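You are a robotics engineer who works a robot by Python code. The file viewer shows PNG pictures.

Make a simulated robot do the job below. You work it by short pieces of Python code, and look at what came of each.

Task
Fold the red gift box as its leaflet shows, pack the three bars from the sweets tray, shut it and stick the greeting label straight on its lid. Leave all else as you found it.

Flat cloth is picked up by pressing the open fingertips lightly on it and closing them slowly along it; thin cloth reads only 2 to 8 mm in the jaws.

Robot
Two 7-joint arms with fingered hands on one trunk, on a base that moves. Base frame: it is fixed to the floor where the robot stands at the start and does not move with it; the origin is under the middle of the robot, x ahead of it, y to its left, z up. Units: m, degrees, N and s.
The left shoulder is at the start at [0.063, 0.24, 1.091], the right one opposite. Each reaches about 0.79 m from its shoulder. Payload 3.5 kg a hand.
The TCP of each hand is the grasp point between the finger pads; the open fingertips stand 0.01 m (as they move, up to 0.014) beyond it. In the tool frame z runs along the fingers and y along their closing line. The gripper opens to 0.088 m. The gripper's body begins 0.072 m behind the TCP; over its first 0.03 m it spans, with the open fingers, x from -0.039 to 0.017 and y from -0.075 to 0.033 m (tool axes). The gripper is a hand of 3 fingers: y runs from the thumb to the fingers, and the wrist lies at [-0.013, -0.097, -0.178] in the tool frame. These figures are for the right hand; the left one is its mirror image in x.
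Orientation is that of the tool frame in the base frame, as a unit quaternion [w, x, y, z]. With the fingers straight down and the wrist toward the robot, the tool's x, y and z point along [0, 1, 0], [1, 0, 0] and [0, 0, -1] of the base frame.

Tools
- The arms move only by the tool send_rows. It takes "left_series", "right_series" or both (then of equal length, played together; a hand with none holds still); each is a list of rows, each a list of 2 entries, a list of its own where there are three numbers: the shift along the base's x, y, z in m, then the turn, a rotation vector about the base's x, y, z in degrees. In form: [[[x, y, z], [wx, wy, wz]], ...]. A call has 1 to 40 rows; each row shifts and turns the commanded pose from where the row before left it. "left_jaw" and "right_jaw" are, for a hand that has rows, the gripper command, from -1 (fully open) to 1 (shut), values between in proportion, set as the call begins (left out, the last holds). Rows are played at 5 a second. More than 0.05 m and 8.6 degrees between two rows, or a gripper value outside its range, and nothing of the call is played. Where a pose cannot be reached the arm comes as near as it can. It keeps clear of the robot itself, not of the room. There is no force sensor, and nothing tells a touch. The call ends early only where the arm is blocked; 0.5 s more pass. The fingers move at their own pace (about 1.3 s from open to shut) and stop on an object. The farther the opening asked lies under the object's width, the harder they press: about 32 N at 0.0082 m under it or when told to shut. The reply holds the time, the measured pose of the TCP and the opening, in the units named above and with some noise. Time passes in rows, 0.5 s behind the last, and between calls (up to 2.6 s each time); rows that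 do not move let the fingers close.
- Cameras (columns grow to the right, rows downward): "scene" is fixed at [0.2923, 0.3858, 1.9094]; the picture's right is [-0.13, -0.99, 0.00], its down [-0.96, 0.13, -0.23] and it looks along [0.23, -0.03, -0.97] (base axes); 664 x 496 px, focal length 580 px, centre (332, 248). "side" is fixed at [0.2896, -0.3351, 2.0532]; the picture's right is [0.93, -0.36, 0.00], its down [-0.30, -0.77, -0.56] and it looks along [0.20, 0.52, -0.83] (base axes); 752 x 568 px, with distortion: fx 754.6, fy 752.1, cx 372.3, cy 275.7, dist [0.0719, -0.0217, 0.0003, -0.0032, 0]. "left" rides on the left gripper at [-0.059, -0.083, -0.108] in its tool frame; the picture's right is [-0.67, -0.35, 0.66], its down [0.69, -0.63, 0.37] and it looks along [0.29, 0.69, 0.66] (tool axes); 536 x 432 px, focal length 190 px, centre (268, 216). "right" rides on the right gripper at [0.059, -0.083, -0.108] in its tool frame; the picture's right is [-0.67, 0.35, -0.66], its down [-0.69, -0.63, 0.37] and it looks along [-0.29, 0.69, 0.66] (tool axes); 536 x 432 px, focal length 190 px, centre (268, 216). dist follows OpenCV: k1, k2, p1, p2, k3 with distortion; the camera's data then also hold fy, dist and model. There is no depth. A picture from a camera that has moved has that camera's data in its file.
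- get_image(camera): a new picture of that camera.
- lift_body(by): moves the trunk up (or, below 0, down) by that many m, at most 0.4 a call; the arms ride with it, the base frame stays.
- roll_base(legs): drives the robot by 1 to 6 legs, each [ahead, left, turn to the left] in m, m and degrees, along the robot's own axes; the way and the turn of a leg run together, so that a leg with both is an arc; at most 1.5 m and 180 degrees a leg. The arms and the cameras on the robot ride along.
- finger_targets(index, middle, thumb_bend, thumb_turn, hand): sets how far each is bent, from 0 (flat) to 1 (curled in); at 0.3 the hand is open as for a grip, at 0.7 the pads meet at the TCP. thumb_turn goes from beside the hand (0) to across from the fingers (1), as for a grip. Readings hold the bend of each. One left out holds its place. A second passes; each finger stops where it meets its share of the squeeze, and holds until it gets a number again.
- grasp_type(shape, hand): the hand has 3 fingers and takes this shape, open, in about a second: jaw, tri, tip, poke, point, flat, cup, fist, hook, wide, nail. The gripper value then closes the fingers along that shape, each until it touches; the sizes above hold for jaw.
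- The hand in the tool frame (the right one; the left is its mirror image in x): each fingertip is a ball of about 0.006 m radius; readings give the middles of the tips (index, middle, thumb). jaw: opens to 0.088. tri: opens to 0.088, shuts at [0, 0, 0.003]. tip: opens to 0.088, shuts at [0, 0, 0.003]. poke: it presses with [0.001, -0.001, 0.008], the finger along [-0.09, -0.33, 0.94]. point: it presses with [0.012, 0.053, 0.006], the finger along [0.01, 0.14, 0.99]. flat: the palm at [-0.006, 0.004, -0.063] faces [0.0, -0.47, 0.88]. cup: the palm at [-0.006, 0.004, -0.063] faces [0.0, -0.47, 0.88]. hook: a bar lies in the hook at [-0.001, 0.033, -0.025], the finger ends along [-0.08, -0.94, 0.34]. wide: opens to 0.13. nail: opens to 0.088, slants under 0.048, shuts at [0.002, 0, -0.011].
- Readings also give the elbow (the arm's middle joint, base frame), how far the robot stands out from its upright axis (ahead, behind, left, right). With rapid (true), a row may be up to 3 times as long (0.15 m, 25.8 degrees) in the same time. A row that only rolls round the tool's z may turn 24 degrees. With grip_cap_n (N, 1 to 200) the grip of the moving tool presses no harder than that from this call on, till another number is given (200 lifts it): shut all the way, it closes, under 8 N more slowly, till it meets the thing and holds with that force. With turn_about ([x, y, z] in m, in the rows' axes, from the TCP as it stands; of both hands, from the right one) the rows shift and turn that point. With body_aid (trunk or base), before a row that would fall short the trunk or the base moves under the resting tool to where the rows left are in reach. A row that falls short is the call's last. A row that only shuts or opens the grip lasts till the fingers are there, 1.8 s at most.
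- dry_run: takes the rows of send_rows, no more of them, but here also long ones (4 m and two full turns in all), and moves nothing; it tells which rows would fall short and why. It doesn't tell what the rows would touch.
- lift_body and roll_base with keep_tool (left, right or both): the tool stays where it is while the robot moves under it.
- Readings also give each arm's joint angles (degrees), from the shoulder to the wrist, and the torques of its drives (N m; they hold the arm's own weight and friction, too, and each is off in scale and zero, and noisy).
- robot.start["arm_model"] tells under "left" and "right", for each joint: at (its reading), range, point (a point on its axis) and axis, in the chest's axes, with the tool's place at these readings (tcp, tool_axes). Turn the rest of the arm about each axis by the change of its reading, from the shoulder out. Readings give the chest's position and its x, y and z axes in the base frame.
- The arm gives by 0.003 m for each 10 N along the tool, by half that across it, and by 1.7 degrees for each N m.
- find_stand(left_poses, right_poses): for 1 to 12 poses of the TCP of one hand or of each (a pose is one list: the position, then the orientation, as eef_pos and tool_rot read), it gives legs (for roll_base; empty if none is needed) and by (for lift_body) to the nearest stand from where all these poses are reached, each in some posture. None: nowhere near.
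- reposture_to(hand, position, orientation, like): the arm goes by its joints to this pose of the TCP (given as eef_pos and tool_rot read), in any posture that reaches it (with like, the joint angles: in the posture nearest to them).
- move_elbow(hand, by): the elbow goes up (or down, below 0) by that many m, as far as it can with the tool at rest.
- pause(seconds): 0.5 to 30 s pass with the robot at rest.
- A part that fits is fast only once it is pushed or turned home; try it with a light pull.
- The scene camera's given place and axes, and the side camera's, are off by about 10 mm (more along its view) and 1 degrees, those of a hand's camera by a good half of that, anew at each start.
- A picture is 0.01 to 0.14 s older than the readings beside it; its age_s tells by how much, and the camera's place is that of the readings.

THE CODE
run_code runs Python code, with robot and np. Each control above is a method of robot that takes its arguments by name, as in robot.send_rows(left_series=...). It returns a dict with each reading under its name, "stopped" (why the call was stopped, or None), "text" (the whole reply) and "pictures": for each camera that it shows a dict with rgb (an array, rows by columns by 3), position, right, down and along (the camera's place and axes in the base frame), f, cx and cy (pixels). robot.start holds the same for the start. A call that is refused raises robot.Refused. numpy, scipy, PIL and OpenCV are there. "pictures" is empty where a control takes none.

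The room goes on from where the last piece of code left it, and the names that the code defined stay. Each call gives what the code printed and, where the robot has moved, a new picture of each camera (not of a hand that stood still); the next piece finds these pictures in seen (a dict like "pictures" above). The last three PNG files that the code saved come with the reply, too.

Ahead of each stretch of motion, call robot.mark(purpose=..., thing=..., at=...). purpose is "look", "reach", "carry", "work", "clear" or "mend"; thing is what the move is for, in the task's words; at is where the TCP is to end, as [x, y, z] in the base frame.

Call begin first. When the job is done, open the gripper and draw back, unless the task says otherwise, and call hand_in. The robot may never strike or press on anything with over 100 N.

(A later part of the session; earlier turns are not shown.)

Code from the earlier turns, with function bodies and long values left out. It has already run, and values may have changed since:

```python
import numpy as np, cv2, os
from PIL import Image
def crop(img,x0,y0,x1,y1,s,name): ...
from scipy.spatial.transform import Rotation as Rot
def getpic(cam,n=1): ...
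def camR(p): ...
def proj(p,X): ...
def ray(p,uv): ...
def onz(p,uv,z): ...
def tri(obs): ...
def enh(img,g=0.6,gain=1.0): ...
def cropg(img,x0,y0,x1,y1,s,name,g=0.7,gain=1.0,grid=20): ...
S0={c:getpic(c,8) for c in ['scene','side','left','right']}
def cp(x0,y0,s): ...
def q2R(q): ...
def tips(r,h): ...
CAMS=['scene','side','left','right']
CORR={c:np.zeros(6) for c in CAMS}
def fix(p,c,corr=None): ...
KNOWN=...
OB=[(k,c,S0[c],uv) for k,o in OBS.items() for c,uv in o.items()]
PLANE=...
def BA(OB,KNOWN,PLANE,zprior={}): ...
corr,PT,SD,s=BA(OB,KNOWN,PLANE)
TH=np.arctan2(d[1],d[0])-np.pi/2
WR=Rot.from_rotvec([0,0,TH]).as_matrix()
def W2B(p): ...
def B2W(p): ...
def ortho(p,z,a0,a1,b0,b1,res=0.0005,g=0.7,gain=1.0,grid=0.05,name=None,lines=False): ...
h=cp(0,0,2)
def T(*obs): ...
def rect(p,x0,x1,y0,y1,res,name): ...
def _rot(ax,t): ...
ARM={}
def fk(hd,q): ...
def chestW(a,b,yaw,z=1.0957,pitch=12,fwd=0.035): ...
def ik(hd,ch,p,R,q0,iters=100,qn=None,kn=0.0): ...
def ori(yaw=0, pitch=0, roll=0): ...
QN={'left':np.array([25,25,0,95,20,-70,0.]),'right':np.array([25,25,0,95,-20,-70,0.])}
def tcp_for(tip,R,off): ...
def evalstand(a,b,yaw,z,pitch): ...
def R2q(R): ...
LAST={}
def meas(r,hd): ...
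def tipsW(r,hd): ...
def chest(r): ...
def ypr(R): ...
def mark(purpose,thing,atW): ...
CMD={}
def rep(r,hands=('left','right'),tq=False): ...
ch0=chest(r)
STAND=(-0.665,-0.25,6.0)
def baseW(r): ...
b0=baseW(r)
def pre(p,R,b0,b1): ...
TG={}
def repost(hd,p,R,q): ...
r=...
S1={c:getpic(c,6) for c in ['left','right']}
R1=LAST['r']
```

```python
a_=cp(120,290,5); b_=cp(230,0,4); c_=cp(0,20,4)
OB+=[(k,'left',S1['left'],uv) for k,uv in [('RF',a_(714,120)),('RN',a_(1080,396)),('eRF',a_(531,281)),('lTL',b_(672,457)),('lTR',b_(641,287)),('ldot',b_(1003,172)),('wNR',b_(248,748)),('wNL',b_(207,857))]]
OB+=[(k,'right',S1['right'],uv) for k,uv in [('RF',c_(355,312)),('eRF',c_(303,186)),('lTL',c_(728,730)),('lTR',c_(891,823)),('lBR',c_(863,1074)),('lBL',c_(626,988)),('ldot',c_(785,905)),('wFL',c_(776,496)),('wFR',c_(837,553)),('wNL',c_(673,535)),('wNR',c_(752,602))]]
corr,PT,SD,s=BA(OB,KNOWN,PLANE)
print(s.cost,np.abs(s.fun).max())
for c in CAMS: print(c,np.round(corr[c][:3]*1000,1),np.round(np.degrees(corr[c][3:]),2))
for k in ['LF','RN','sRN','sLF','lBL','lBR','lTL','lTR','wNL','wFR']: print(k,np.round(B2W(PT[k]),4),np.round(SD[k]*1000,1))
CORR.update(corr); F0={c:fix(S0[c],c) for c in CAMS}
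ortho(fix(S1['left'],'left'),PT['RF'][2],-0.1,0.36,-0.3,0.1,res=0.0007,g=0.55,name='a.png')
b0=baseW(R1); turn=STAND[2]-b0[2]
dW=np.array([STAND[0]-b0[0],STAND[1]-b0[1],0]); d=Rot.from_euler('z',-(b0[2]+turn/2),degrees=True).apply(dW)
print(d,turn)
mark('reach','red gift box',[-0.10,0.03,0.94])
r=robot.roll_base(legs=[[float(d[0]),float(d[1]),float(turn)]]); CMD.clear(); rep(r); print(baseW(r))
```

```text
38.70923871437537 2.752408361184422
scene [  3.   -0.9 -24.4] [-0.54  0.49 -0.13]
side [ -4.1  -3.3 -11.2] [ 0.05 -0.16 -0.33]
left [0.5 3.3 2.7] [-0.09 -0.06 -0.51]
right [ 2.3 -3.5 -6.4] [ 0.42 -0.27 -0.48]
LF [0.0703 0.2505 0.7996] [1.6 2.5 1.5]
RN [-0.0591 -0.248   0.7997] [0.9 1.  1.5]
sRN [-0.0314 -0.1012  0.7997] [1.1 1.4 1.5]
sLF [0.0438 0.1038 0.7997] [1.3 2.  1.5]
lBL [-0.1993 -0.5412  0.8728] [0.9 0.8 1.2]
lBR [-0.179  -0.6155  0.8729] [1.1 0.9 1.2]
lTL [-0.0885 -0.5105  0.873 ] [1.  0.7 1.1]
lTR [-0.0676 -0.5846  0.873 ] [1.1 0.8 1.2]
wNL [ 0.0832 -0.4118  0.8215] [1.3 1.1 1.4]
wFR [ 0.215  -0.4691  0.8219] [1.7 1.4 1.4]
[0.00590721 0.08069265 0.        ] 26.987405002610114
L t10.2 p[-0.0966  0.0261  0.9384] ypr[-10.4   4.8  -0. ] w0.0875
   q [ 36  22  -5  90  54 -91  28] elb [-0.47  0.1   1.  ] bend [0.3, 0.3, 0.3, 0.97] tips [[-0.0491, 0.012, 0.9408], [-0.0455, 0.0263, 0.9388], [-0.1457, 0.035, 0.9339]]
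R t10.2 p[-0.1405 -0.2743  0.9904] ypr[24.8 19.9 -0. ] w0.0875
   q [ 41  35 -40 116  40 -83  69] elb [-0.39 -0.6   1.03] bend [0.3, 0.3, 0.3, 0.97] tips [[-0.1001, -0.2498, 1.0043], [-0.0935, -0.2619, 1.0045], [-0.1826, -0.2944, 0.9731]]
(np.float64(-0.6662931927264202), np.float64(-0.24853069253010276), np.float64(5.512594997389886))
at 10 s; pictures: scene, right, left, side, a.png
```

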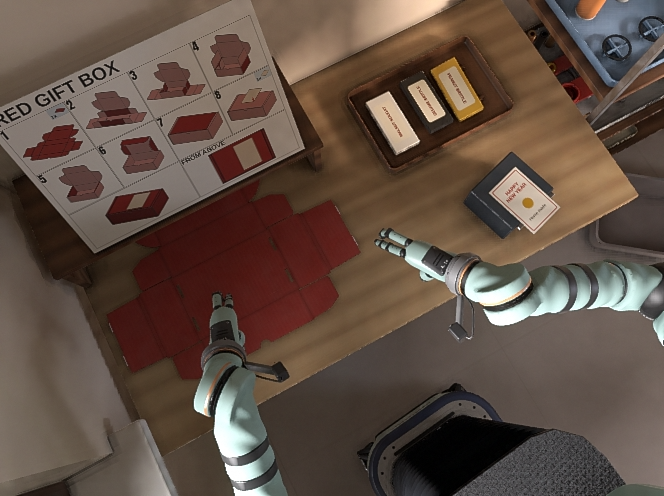

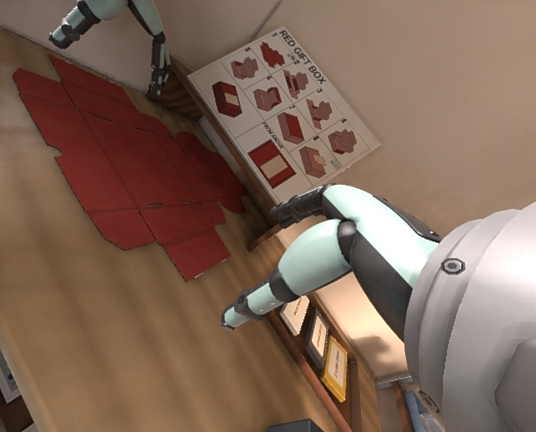

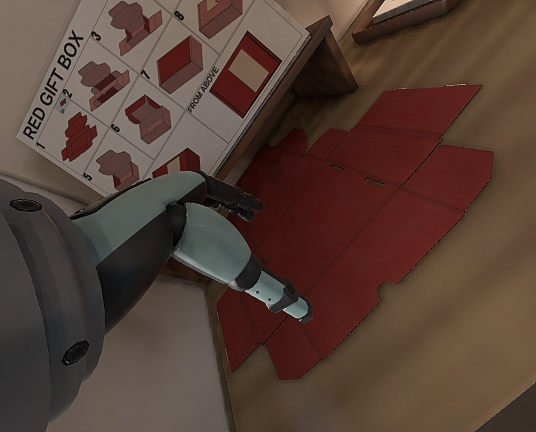

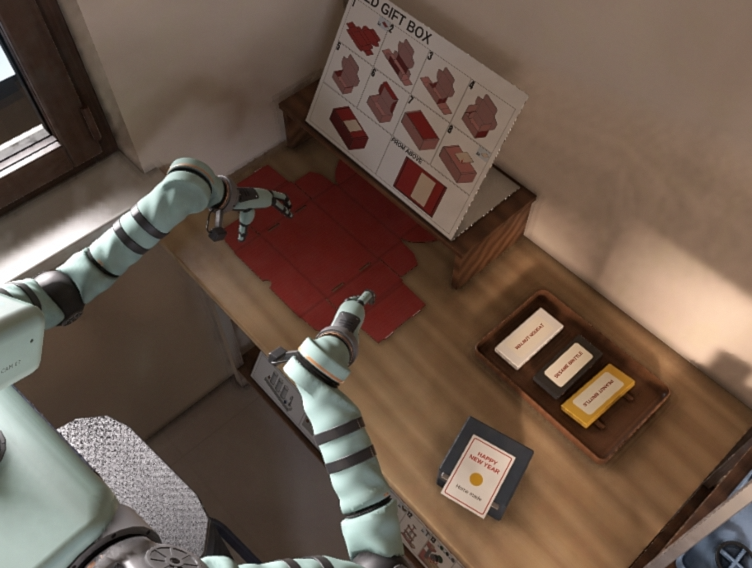

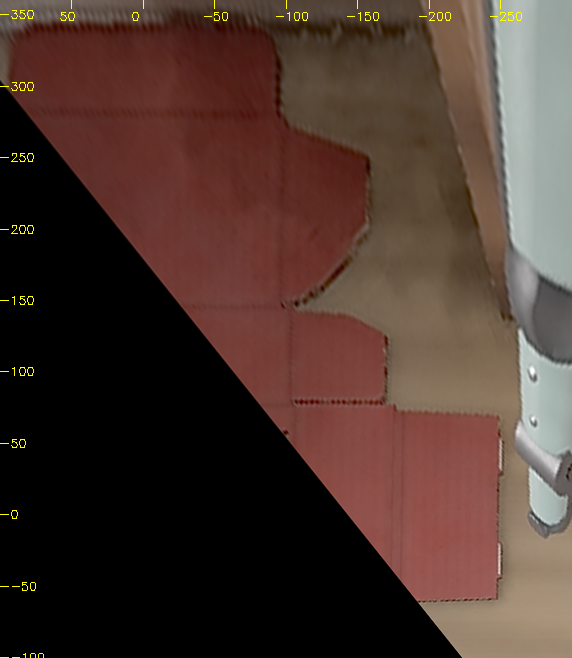

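```python
S2={c:getpic(c,6) for c in ['left','right','scene']}
R2=LAST['r']
def overlay(p,pts,x0,y0,x1,y1,s,name,g=0.55,segs=None):
    a=enh(p['rgb'],g)[y0:y1,x0:x1].astype(np.uint8); a=np.ascontiguousarray(cv2.resize(a,None,fx=s,fy=s,interpolation=cv2.INTER_CUBIC))
    f=lambda X:((proj(p,X)-[x0,y0]+0.5)*s)
    for X in pts:
        u=f(X)[0]
        if np.all(np.abs(u)<5000): cv2.circle(a,(int(round(u[0])),int(round(u[1]))),2,(0,255,255),-1)
    for A,B in (segs or []):
        X=np.linspace(A,B,8)
        if ((X-p['position'])@p['along']).min()<0.02: continue
        u=f(X)
        if np.all(np.abs(u)<20000): cv2.polylines(a,[np.round(u).astype(np.int32)],False,(0,255,255),1,cv2.LINE_AA)
    if name: Image.fromarray(a).save(name)
    return a
bl=[PT[k] for k in PLANE['blank']]
overlay(fix(S2['left'],'left'),bl,210,70,510,390,4,'a.png')
overlay(fix(S2['right'],'right'),bl,0,40,270,290,4,'b.png')
```

```text
at 10 s; pictures: a.png, b.png
```

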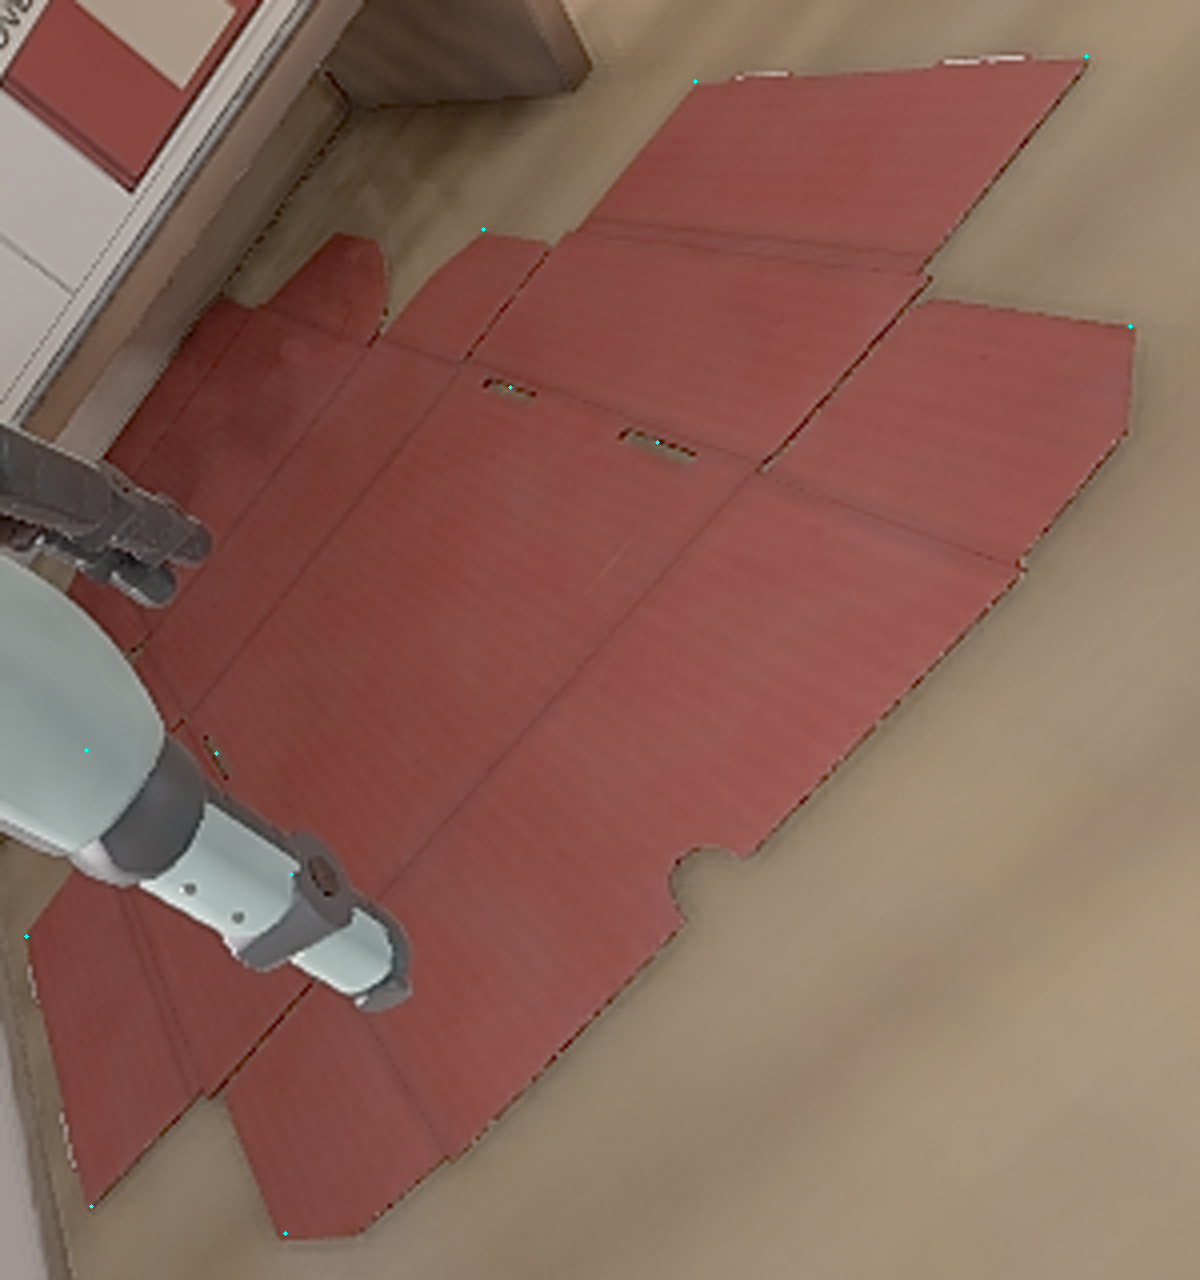

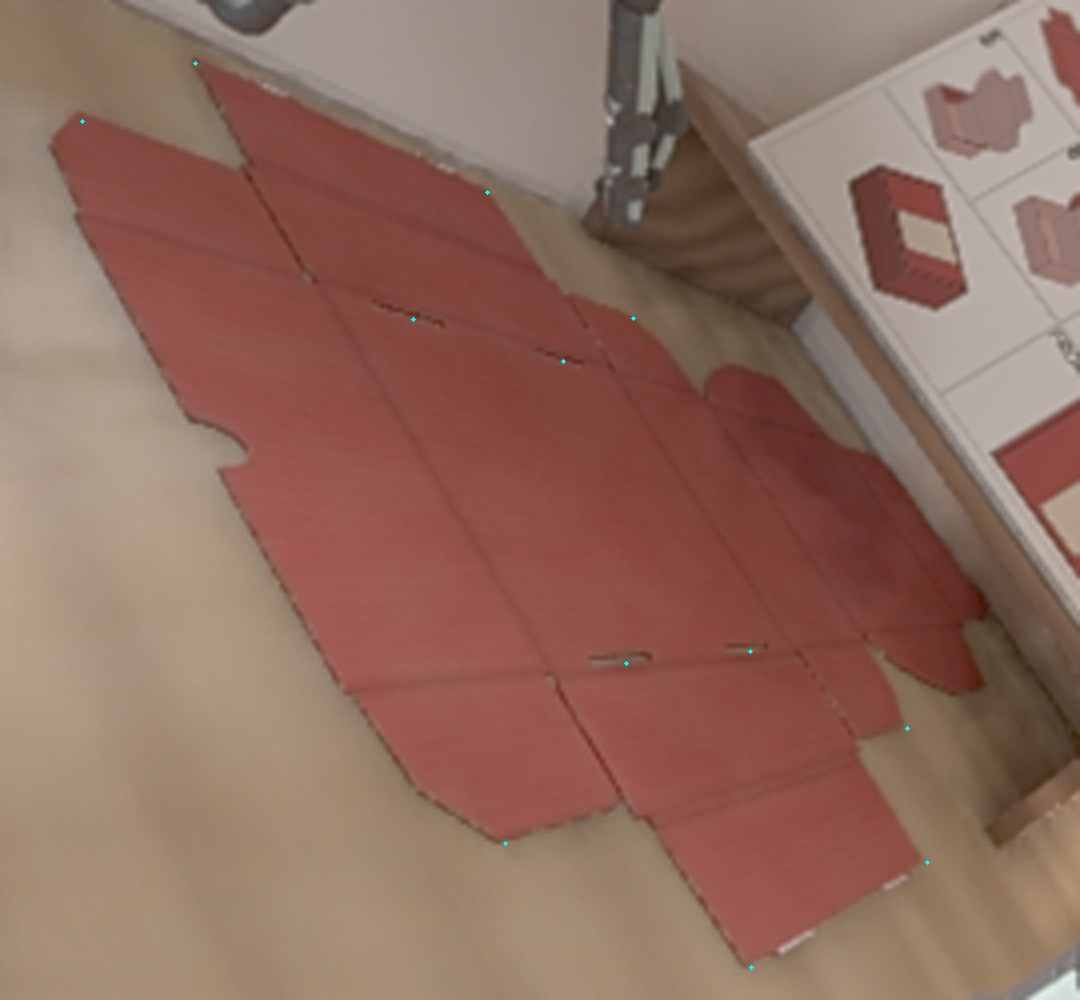

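```python
a_=cp(210,70,4); b_=cp(0,40,4)
OB+=[(k,'left',S2['left'],a_(*uv)) for k,uv in dict(RF=(698,83),RN=(1088,58),sRF=(510,391),sRN=(657,444),eRF=(483,235),eRN=(1135,327),LF=(27,936),LN=(91,1207),eLN=(281,1238),sLF=(215,757)).items()]
OB+=[(k,'right',S2['right'],b_(*uv)) for k,uv in dict(LN=(195,62),LF=(487,192),eLN=(80,112),sLN=(409,314),sLF=(560,358),sRN=(620,659),sRF=(746,648),eRN=(498,842),RN=(747,966),RF=(923,860),eRF=(903,727)).items()]
corr,PT,SD,s=BA(OB,KNOWN,PLANE)
print(s.cost,np.abs(s.fun).max())
for c in CAMS: print(c,np.round(corr[c][:3]*1000,1),np.round(np.degrees(corr[c][3:]),2))
for k in ['LF','LN','RF','RN','sRN','sRF','sLF','sLN','eRN','eRF','eLN','lBL','lBR','lTL','lTR','wNL','wFR']: print(k,np.round(B2W(PT[k]),4),np.round(SD[k]*1000,1))
CORR.update(corr); F0={c:fix(S0[c],c) for c in CAMS}
print('table edge',[np.round(B2W(onz(F0['scene'],h(*uv),PT['RF'][2]-0.002)),4) for uv in [(330,911),(1277,391)]])
mark('reach','red gift box',[-0.06,0.0,0.82])
r=robot.grasp_type(shape='flat',hand='right'); print(r['right_fingertips'],r['right_bend'])
r=robot.finger_targets(index=0.08,middle=0.08,thumb_bend=0.65,hand='left'); print(r['left_fingertips'],r['left_bend']); rep(r)
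```

```text
54.33114737382825 2.8998337229410254
scene [ -0.4  -1.7 -27.5] [-0.46  0.37  0.01]
side [ -2.5  -3.  -14.4] [ 0.03 -0.07 -0.21]
left [0.8 3.3 2.5] [ 0.09  0.   -0.41]
right [ 2.8 -2.2 -6.4] [ 0.2  -0.23 -0.31]
LF [0.0698 0.2526 0.7985] [0.9 1.6 1.1]
LN [-0.0571  0.2528  0.7986] [0.8 1.4 1. ]
RF [ 0.0682 -0.2481  0.7985] [0.9 1.  1. ]
RN [-0.0593 -0.2474  0.7987] [0.8 0.7 1. ]
sRN [-0.0318 -0.0998  0.7988] [0.9 0.9 1. ]
sRF [ 0.0411 -0.0998  0.7987] [1. 1. 1.]
sLF [0.0431 0.1061 0.7986] [0.9 1.3 1. ]
sLN [-0.0304  0.1062  0.7988] [0.8 1.3 1. ]
eRN [-0.1153 -0.1676  0.7987] [0.7 0.7 1. ]
eRF [ 0.1246 -0.1686  0.7985] [1.  1.1 1. ]
eLN [-0.1133  0.1739  0.7989] [0.7 1.2 1.1]
lBL [-0.199  -0.5421  0.872 ] [0.8 0.7 1.1]
lBR [-0.1784 -0.6165  0.8721] [0.9 0.8 1.1]
lTL [-0.088  -0.5108  0.8722] [0.9 0.7 1. ]
lTR [-0.0668 -0.585   0.8722] [1.  0.8 1. ]
wNL [ 0.084  -0.4112  0.8206] [1.2 1.  1.2]
wFR [ 0.2163 -0.4683  0.8209] [1.5 1.2 1.2]
table edge [array([-0.2234,  0.262 ,  0.7965]), array([-0.2276, -0.8095,  0.7965])]
[[0.0089, 0.0754, -0.0152], [-0.009, 0.0871, -0.0137], [0.0415, 0.0421, -0.0371]] [0.04, 0.02, 0.34, 0.18]
[[-0.0092, 0.0727, -0.0123], [0.0091, 0.0803, -0.0081], [-0.0063, -0.0123, 0.0024]] [0.08, 0.08, 0.35, 1.0]
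L t13.1 p[-0.0975  0.0253  0.939 ] ypr[-10.4   4.8  -0. ] w0.0728
   q [ 36  22  -5  91  54 -92  28] elb [-0.47  0.1   1.  ] bend [0.08, 0.08, 0.35, 1.0] tips [[-0.0289, 0.0034, 0.9573], [-0.0178, 0.02, 0.9538], [-0.1105, 0.0213, 0.9356]]
R t13.1 p[-0.1398 -0.2746  0.9904] ypr[24.7 20.   0. ] w0.0000
   q [ 41  35 -40 116  40 -83  69] elb [-0.39 -0.6   1.03] bend [0.01, 0.0, 0.7, 0.0] tips [[-0.0814, -0.2383, 1.034], [-0.0653, -0.2499, 1.0357], [-0.1257, -0.2304, 1.0446]]
at 13 s; pictures: scene, right, left, side
```

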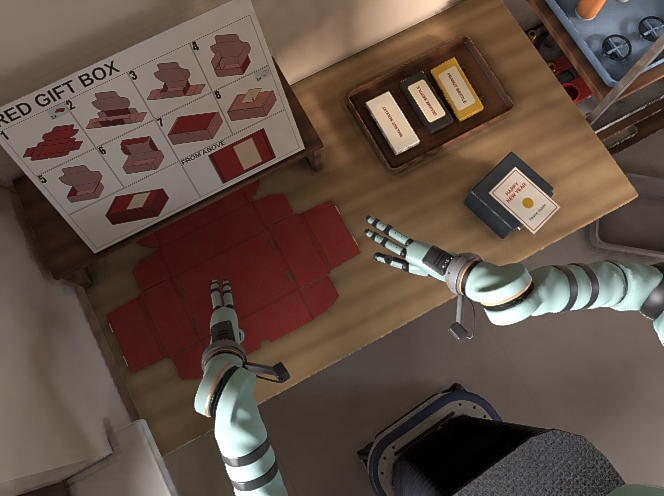

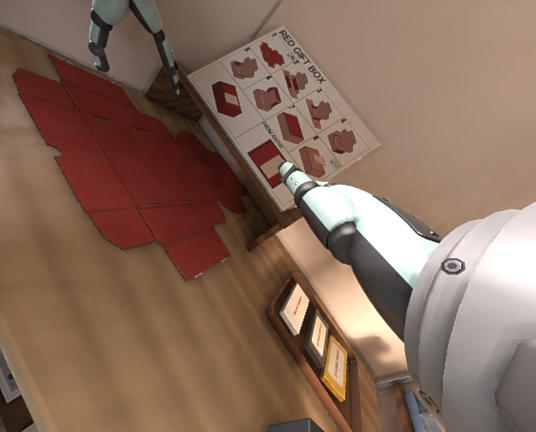

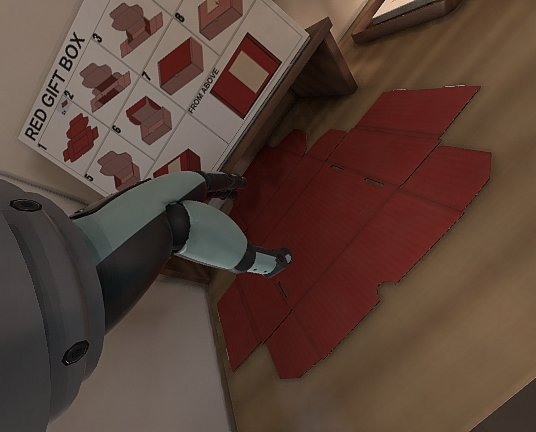

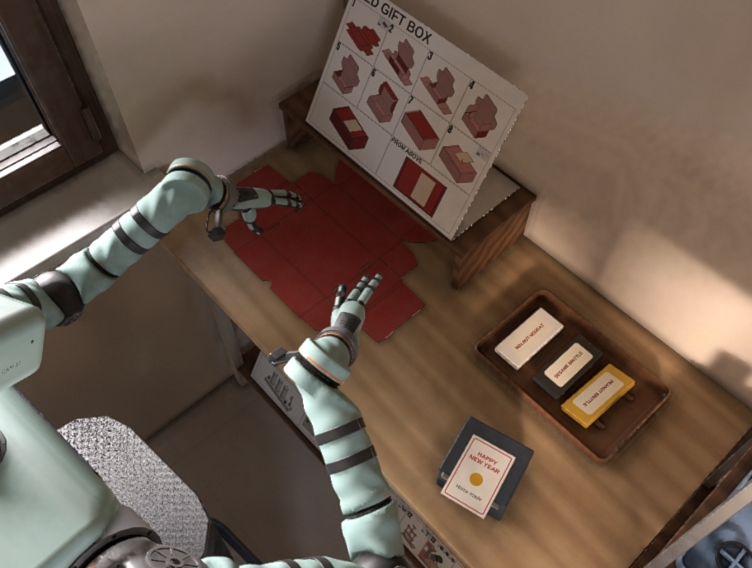

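```python
from scipy.spatial.transform import Slerp
def path(hd,wps,off=(0,0,0),v=0.12,w=35,n=None,start=None,smooth=0.0,ease=True):
    """poses (TCP) for rows; wps = [(point,R)], point = place of the tool point off"""
    off=np.asarray(off,float); p0,R0=start or CMD[hd]
    P_=[p0+R0@off]+[np.asarray(p,float) for p,_ in wps]; Rs=[R0]
    for _,R in wps: Rs.append(Rs[-1] if R is None else R)
    T_=[0]
    for i in range(len(wps)):
        ang=np.degrees(Rot.from_matrix(Rs[i+1]@Rs[i].T).magnitude())
        dt=np.linalg.norm((P_[i+1]-Rs[i+1]@off)-(P_[i]-Rs[i]@off))
        T_.append(T_[-1]+max(np.linalg.norm(P_[i+1]-P_[i])/v,dt/0.2,ang/w,1e-4))
    N=n or max(1,int(np.ceil(T_[-1]*(1.25 if ease else 1)/0.2)))
    s=np.arange(1,N+1)/N
    if ease and N>2: s=0.6*s+0.4*(3*s**2-2*s**3)
    t=s*T_[-1]; P_=np.array(P_); sl=Slerp(T_,Rot.from_matrix(Rs))
    out=[]
    for ti in t:
        hw=min(smooth,ti,T_[-1]-ti); tt=np.linspace(ti-hw,ti+hw,7) if hw>0 else [ti]
        p=np.array([np.interp(tt,T_,P_[:,k]).mean() for k in range(3)]); R=sl(min(ti,T_[-1])).as_matrix()
        out.append((p-R@off,R))
    return out
def torows(hd,poses,start=None):
    p0,R0=start or CMD[hd]; rows=[]
    for p,R in poses:
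        rows.append([[float(x) for x in WR@(p-p0)],[float(x) for x in np.degrees(WR@Rot.from_matrix(R@R0.T).as_rotvec())]]); p0,R0=p,R
    return rows
def run(left=None,right=None,quiet=False,tq=False,dry=False,**kw):
    seq={k:list(v) for k,v in (('left',left),('right',right)) if v is not None}
    N=max(len(v) for v in seq.values())
    for k in seq: seq[k]+=[seq[k][-1] if seq[k] else CMD[k]]*(N-len(seq[k]))
    for k in seq:
        rw=np.array(torows(k,seq[k])); assert np.linalg.norm(rw[:,0],axis=1).max()<0.05 and np.linalg.norm(rw[:,1],axis=1).max()<8.6,(k,np.linalg.norm(rw,axis=2).max(0))
    for i in range(0,N,40):
        a={k+'_series':torows(k,seq[k][i:i+40]) for k in seq}
        r=robot.send_rows(**a,**kw)
        for k in seq: CMD[k]=seq[k][min(i+39,N-1)]
        LAST['r']=r
        if r.get('stopped'): print(r['text'][:600]); break
    if not quiet: rep(r,list(seq),tq)
    return r
def checkik(hd,poses,every=3):
    r=LAST['r']; ch=chest(r); q=np.array(r[hd+'_joint angles']); rg=ARM[hd]['rng']; worst=(999,None); em=0; eb=[]
    for p,R in poses:
        q,e,pts=ik(hd,ch,p,R,q); em=max(em,e); m=np.minimum(q-rg[:,0],rg[:,1]-q).min(); eb.append(pts[3])
        if m<worst[0]: worst=(m,np.round(q))
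    print(hd,'ik err %.4f'%em,'margin %.0f'%worst[0],worst[1],'end',np.round(q),'elbow',np.round(eb[-1],2))
r=LAST['r']
for hd in ['left','right']: CMD[hd]=meas(r,hd)
print(r['right_fingertips'])
ZB=0.7986; RT=0.006
BOX=np.array([0.0055,0.003,0.0])
LTH=np.array([-0.0063,-0.0123,0.0024]); LMI=np.array([0.0091,0.0803,-0.0081]); RMI=np.array(r['right_fingertips'][1])
RL=ori(-10,-6.5); RR=ori(30,-5)
pl=path('left',[(BOX+[-0.060,0.0,ZB+RT+0.006],RL)],LTH,v=0.13)
pr=path('right',[(BOX+[0,-0.20,ZB+RT+0.006],RR)],RMI,v=0.2)
n=max(len(pl),len(pr))
pl=path('left',[(BOX+[-0.060,0.0,ZB+RT+0.006],RL)],LTH,n=n)
checkik('left',pl); checkik('right',pr)
mark('reach','red gift box',pl[-1][0])
r=run(pl,pr,tq=True)
```

```text
[[0.0086, 0.079, -0.0176], [-0.0087, 0.0888, -0.0159], [0.0343, 0.0479, -0.0402]]
left ik err 0.0001 margin 38 [ 53.  15. -12.  40.  46. -65.  11.] end [ 53.  15. -12.  40.  46. -65.  11.] elbow [-0.4   0.04  1.05]
right ik err 0.0000 margin 33 [ 42.  34. -41. 111.  41. -81.  67.] end [ 56.  16. -52.  55.  55. -60.  39.] elbow [-0.35 -0.48  1.05]
L t15.2 p[-0.0416  0.0071  0.8127] ypr[-10.2  -6.6   0.1] w0.0738 err[-0.5  0.   1.1] 0.2deg
   q [ 52  15 -12  43  46 -67  12] elb [-0.4   0.05  1.05] bend [0.08, 0.08, 0.35, 1.0] tips [[0.0305, -0.0154, 0.8174], [0.0394, 0.0017, 0.8115], [-0.0568, 0.0052, 0.8114]]
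   tq [14.78, 4.57, 1.16, 4.59, 0.04, 0.31, -0.11]
R t15.2 p[-0.0773 -0.2351  0.8013] ypr[30.2 -5.2 -0.1] w0.0000 err[-0.7 -0.7 -1.2] 0.3deg
   q [ 55  16 -51  56  54 -61  38] elb [-0.35 -0.48  1.05] bend [0.01, 0.0, 0.32, 0.0] tips [[-0.0123, -0.1872, 0.8117], [0.0047, -0.1973, 0.8091], [-0.0503, -0.1795, 0.8369]]
   tq [9.87, 2.08, 3.21, 2.04, -0.34, 0.48, 0.1]
at 15 s; pictures: scene, right, left, side
```

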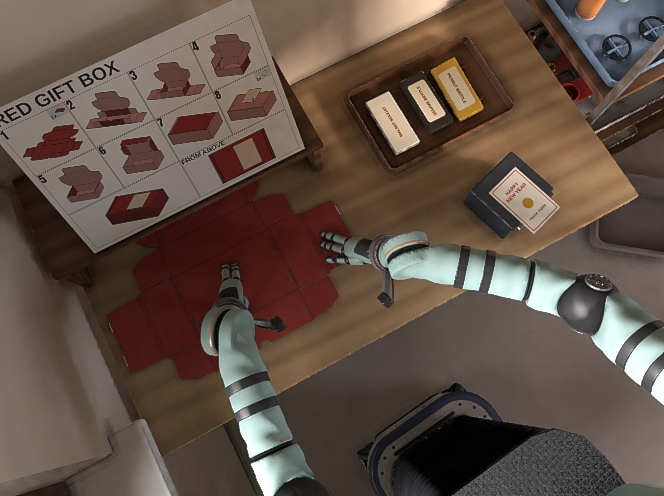

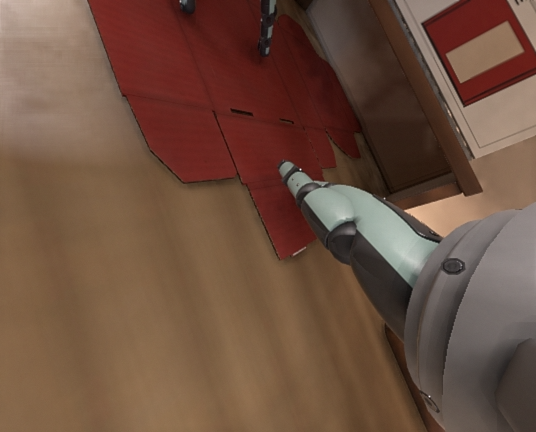

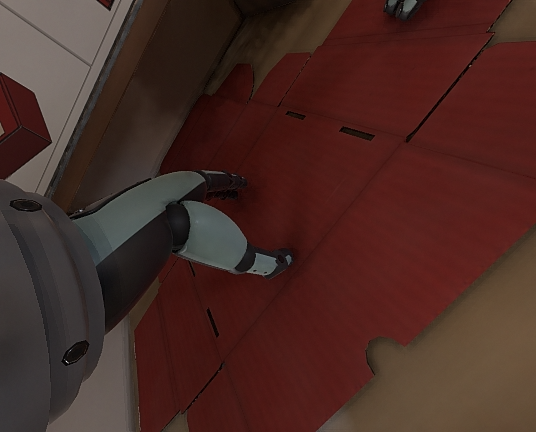

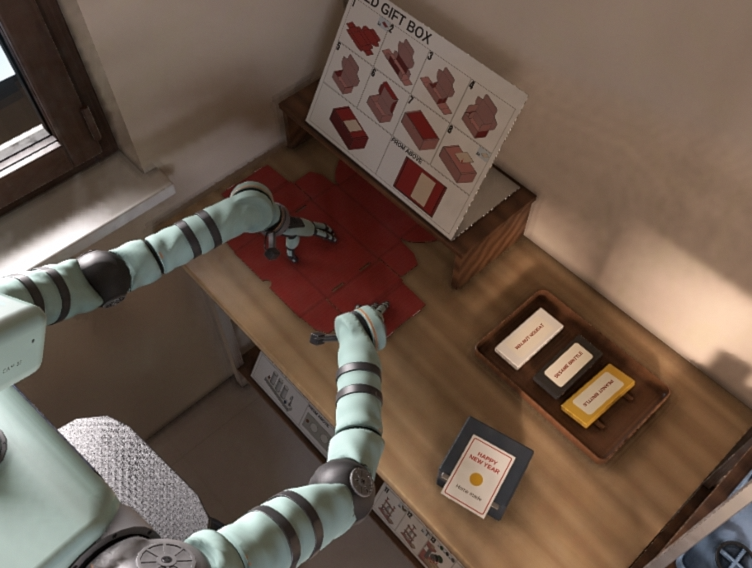

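```python
def shift(hd,d,n=2):
    p,R=CMD[hd]; return [(p+np.asarray(d,float)*(i+1)/n,R) for i in range(n)]
r=run(shift('left',[0,0,-0.0055]),shift('right',[0,0,-0.0035]),tq=True)
r=run(shift('left',[0,0,-0.003]),shift('right',[0,0,-0.003]),tq=True)
```

```text
L t16.1 p[-0.0397  0.005   0.8117] ypr[-10.1  -6.6   0.1] w0.0763 err[ 1.4 -2.   5.6] 0.2deg
   q [ 53  15 -12  40  46 -65  11] elb [-0.4   0.04  1.05] bend [0.08, 0.08, 0.37, 1.0] tips [[0.0324, -0.0173, 0.8164], [0.0414, -0.0002, 0.8105], [-0.057, 0.005, 0.8109]]
   tq [9.97, 5.54, 0.63, 1.95, -0.5, -0.51, -0.25]
R t16.1 p[-0.0762 -0.2357  0.7985] ypr[30.2 -5.1  0. ] w0.0000 err[ 0.5 -1.4 -0.5] 0.3deg
   q [ 55  15 -51  55  54 -60  38] elb [-0.35 -0.48  1.05] bend [0.01, 0.0, 0.32, 0.0] tips [[-0.0112, -0.1879, 0.809], [0.0059, -0.1973, 0.8084], [-0.0491, -0.1803, 0.8343]]
   tq [10.04, 1.87, 3.09, 1.87, -0.17, 0.41, 0.01]
L t17.0 p[-0.04    0.0053  0.8115] ypr[-10.1  -6.7   0.2] w0.0763 err[ 1.1 -1.8  8.4] 0.2deg
   q [ 53  15 -12  39  46 -64  10] elb [-0.4   0.04  1.05] bend [0.08, 0.08, 0.38, 1.0] tips [[0.0321, -0.017, 0.8161], [0.041, 0.0002, 0.8103], [-0.0562, 0.0054, 0.8114]]
   tq [7.5, 4.2, -0.17, -0.29, -0.64, -0.86, -0.36]
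R t17.0 p[-0.0768 -0.2363  0.7973] ypr[30.2 -4.6 -0.1] w0.0000 err[-0.1 -1.9  1.3] 0.5deg
   q [ 55  15 -51  55  53 -59  37] elb [-0.35 -0.47  1.04] bend [0.01, 0.0, 0.32, 0.0] tips [[-0.0119, -0.1884, 0.8085], [0.0052, -0.1978, 0.8081], [-0.0501, -0.1809, 0.8335]]
   tq [7.79, 2.49, 2.06, 1.04, -0.16, -0.03, 0.05]
at 17 s; pictures: scene, right, side
```

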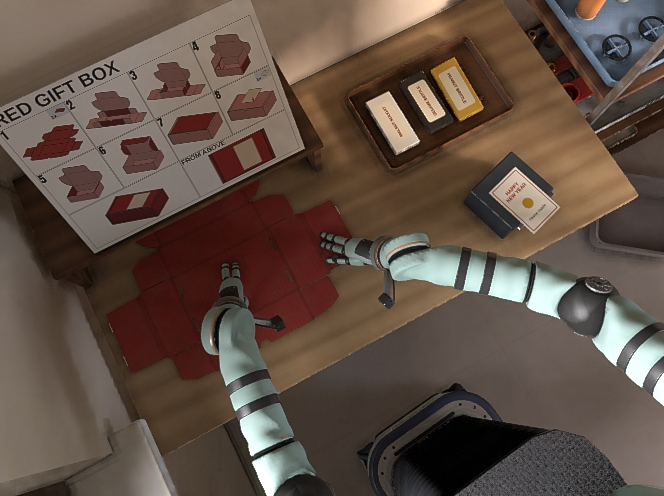

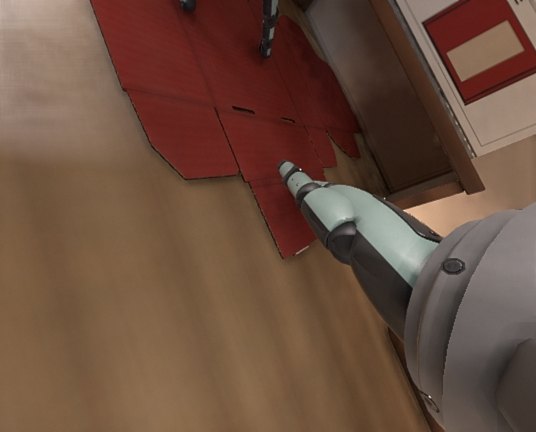

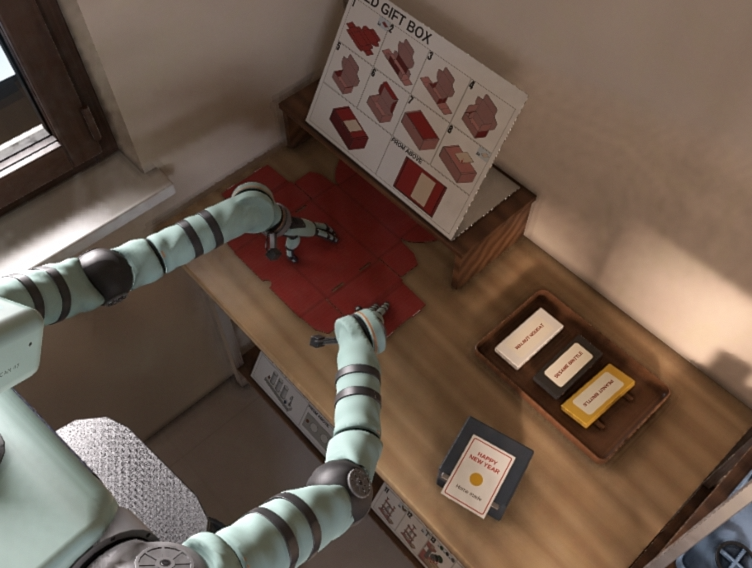

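```python
D=np.array([-0.16,-0.10,0])
mark('carry','red gift box',CMD['left'][0]+D)
pl=path('left',[(CMD['left'][0]+[-0.004,-0.002,0.0035],None),(CMD['left'][0]+D+[0,0,0.0035],None)],n=13)
pr=path('right',[(CMD['right'][0]+[-0.004,-0.002,-0.001],None),(CMD['right'][0]+D+[0,0,-0.001],None)],n=13)
checkik('left',pl); checkik('right',pr)
r=run(pl,pr,tq=True)
def snap(c,n=4): return fix(getpic(c,n),c)
sc=snap('scene')
ortho(sc,0.7986,-0.35,0.22,-0.42,0.22,res=0.0006,name='a.png')
```

```text
left ik err 0.0000 margin 32 [ 21.   9. -19.  95.  36. -92.  38.] end [ 21.   9. -19.  95.  36. -92.  38.] elbow [-0.54  0.03  0.94]
right ik err 0.0002 margin 37 [ 28.  38. -51. 107.  45. -75.  58.] end [ 28.  38. -51. 107.  45. -75.  58.] elbow [-0.45 -0.63  1.  ]
L t20.8 p[-0.2027 -0.0928  0.8085] ypr[-10.1  -6.6   0.2] w0.0804 err[-1.6  0.2  1.9] 0.3deg
   q [ 21  11 -21  96  38 -92  41] elb [-0.54  0.04  0.94] bend [0.08, 0.07, 0.42, 1.0] tips [[-0.1305, -0.115, 0.8132], [-0.1203, -0.0969, 0.807], [-0.223, -0.0896, 0.8092]]
   tq [9.39, 0.78, 1.44, 4.41, -0.01, 0.11, -0.1]
R t20.8 p[-0.236  -0.3322  0.7955] ypr[30.3 -5.   0.1] w0.0000 err[0.7 2.2 0.5] 0.4deg
   q [ 28  39 -51 108  45 -76  59] elb [-0.45 -0.63  1.  ] bend [0.0, 0.0, 0.32, 0.0] tips [[-0.1712, -0.2835, 0.8081], [-0.1539, -0.2936, 0.8055], [-0.209, -0.2768, 0.8314]]
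   tq [5.69, 3.68, 3.58, 2.28, -0.33, 0.35, 0.09]
at 21 s; pictures: scene, right, left, side, a.png
```

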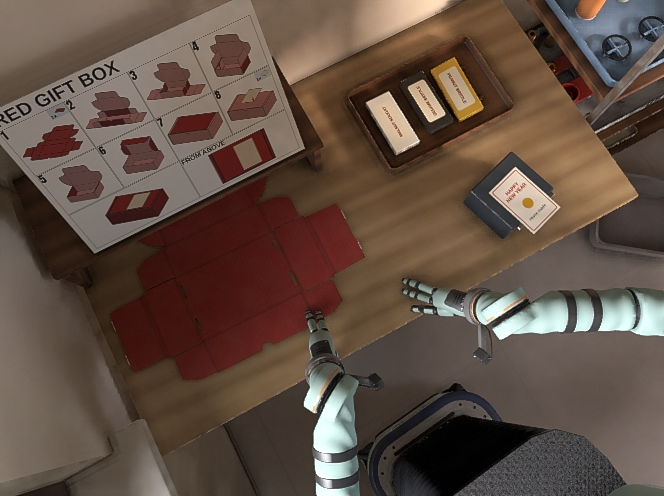

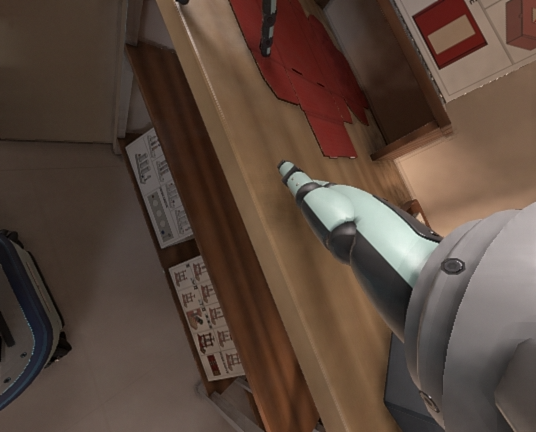

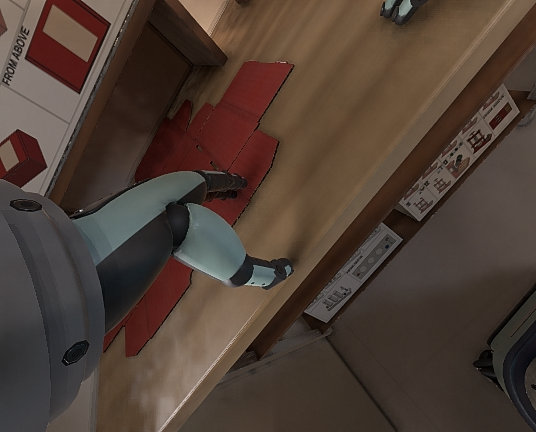

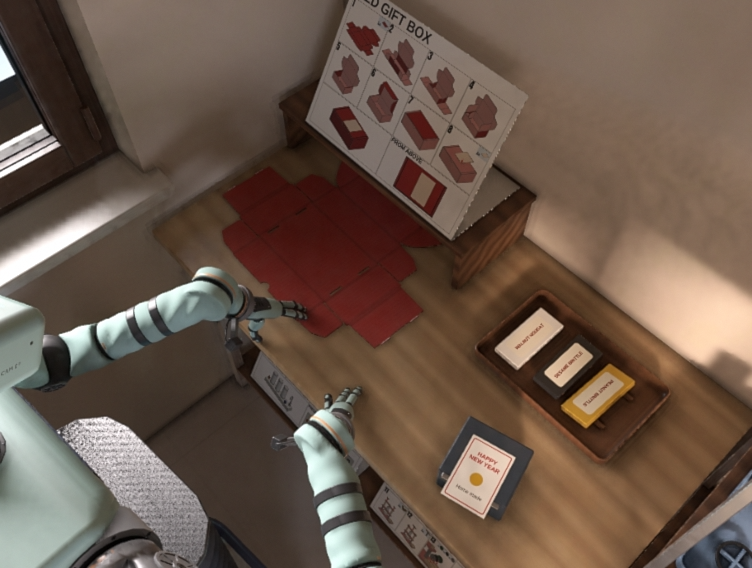

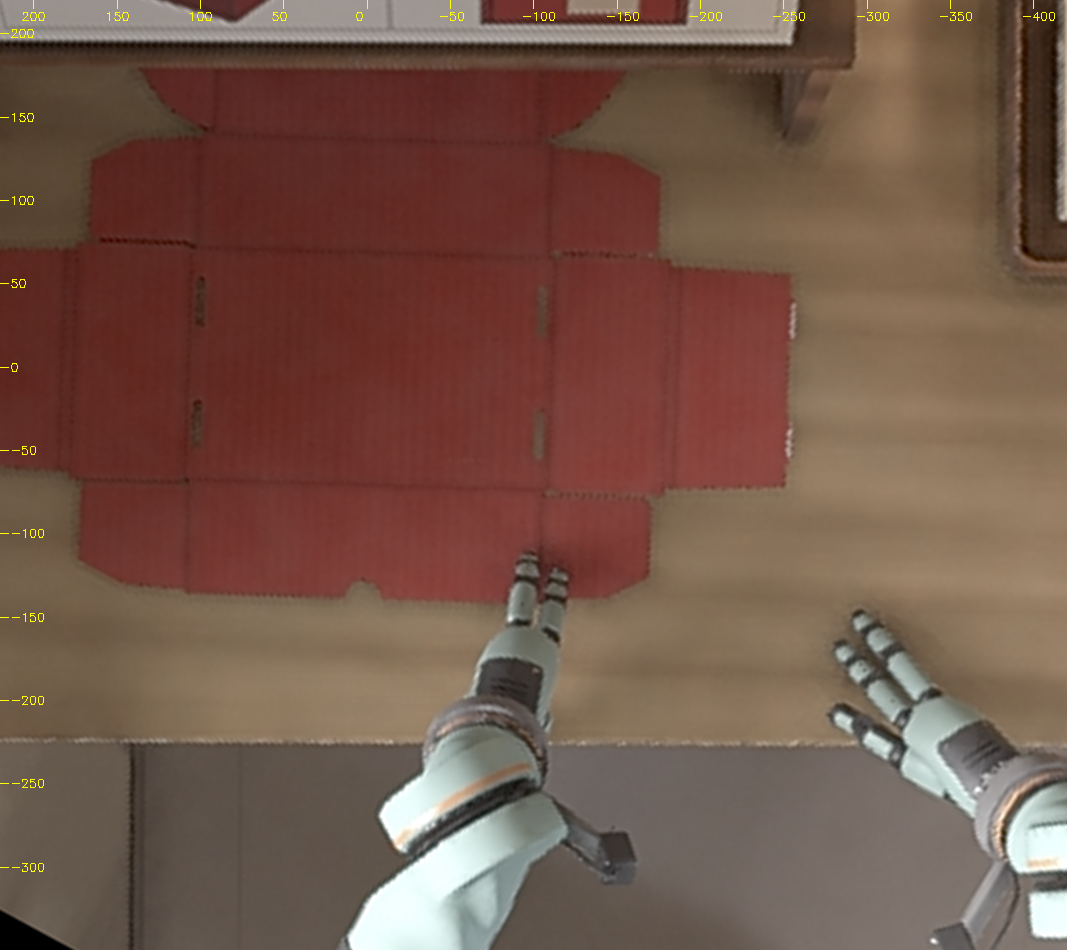

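```python
corr,PT,SD,s=BA(OB,KNOWN,PLANE,{'blank':(0.802,0.0003)})
print(s.cost)
for c in CAMS: print(c,np.round(corr[c][:3]*1000,1),np.round(np.degrees(corr[c][3:]),2))
for k in ['LF','LN','RF','RN','sRN','sRF','sLF','sLN','eRN','eRF','eLN','lBL','lBR','lTL','lTR','wNL','wFR']: print(k,np.round(B2W(PT[k]),4))
CORR.update(corr); F0={c:fix(S0[c],c) for c in CAMS}
print('table edge',[np.round(B2W(onz(F0['scene'],h(*uv),0.80)),4) for uv in [(330,911),(1277,391)]])
ZB=0.802
r=LAST['r']
L_=snap('left',8); R_=snap('right',8); sc=snap('scene',6)
a=overlay(L_,tips(r,'left'),190,150,320,310,6,None,g=0.45); b=overlay(R_,tips(r,'left'),160,0,300,80,6,None,g=0.5)
c=overlay(sc,list(tips(r,'left'))+list(tips(r,'right')),290,265,450,335,6,None,g=0.6)
Image.fromarray(a).save('a.png'); Image.fromarray(b).save('b.png'); Image.fromarray(c).save('c.png')
```

```text
59.49543933164405
scene [ -2.1  -1.8 -27.7] [-0.45  0.24  0.01]
side [ -2.1  -2.8 -13.9] [ 0.02 -0.04 -0.22]
left [-0.2  2.4  0.6] [ 0.05 -0.03 -0.41]
right [ 4.4 -3.1 -7.3] [ 0.23 -0.18 -0.33]
LF [0.0683 0.2508 0.8014]
LN [-0.0582  0.2511  0.8014]
RF [ 0.0668 -0.2486  0.8013]
RN [-0.0603 -0.2478  0.8015]
sRN [-0.033  -0.1004  0.8016]
sRF [ 0.0397 -0.1005  0.8016]
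sLF [0.0417 0.1048 0.8015]
sLN [-0.0316  0.1049  0.8017]
eRN [-0.1162 -0.1681  0.8015]
eRF [ 0.1231 -0.1693  0.8013]
eLN [-0.1142  0.1725  0.8018]
lBL [-0.1997 -0.5419  0.8746]
lBR [-0.1793 -0.6163  0.8747]
lTL [-0.0891 -0.5108  0.8747]
lTR [-0.0679 -0.5848  0.8748]
wNL [ 0.0826 -0.4113  0.8231]
wFR [ 0.2146 -0.4683  0.8234]
table edge [array([-0.2239,  0.2601,  0.8   ]), array([-0.2286, -0.8088,  0.8   ])]
at 21 s; pictures: a.png, b.png, c.png
```

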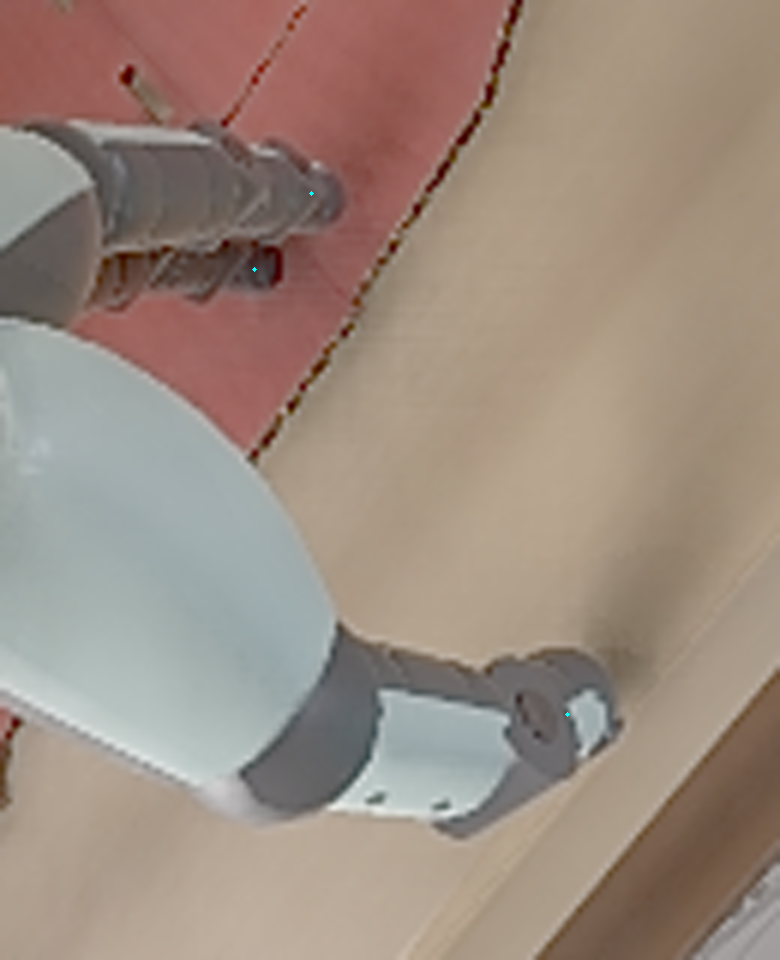

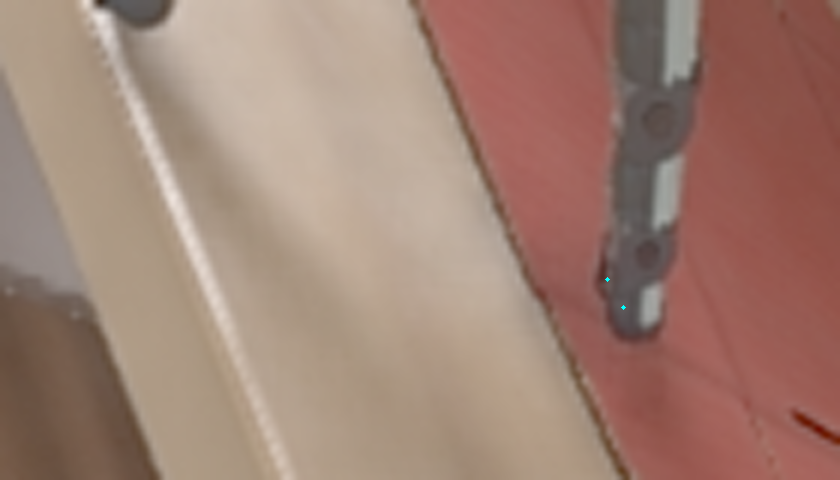

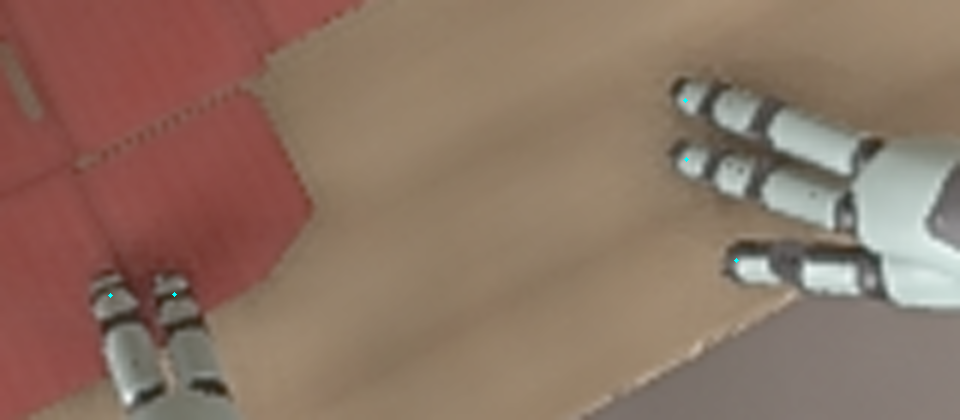

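```python
r=LAST['r']; tl_=tipsW(r,'left')[1]; print(tl_, CMD['left'][0]+CMD['left'][1]@LMI)
t0=CMD['left'][0]+CMD['left'][1]@LMI
RL=ori(-10,-14)
dirn=np.array([-0.89,-0.455,0])
t1=np.array([t0[0],t0[1],0.8035])
mark('mend','red gift box',t1+dirn*0.03-RL@LMI)
pl=path('left',[(t1,RL)],LMI,n=3)
pl+=path('left',[(t1+dirn*0.03,RL)],LMI,n=4,start=pl[-1])
pr=path('right',[(CMD['right'][0]+[0,0,0.025],None)],n=4)
r=run(pl,pr,tq=True)
sc=snap('scene')
ortho(sc,ZB,-0.30,0.20,-0.36,0.26,res=0.0008,name='a.png');
```

```text
[-0.12025883 -0.0969229   0.80695674] [-0.12004825 -0.09801682  0.80554989]
L t22.7 p[-0.2267 -0.1072  0.8157] ypr[ -9.9 -14.    0.2] w0.0801 err[ 0.3 -0.4  0.6] 0.3deg
   q [  25   14  -27   98   47 -105   54] elb [-0.52  0.05  0.95] bend [0.08, 0.06, 0.42, 1.0] tips [[-0.1545, -0.1291, 0.8107], [-0.145, -0.1186, 0.8084], [-0.2476, -0.1045, 0.8191]]
   tq [9.94, 0.36, 1.97, 4.94, 0.01, 0.16, -0.11]
R t22.7 p[-0.2378 -0.3347  0.8192] ypr[30.3 -5.1 -0.1] w0.0808 err[-1.1 -0.3 -0.8] 0.4deg
   q [ 30  41 -50 111  49 -80  61] elb [-0.44 -0.64  1.01] bend [0.0, 0.0, 0.32, 0.0] tips [[-0.1718, -0.2844, 0.8327], [-0.1553, -0.2965, 0.8281], [-0.2109, -0.2792, 0.855]]
   tq [5.67, 3.17, 3.76, 2.23, -0.4, 0.27, 0.07]
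at 23 s; pictures: scene, right, left, side, a.png
```

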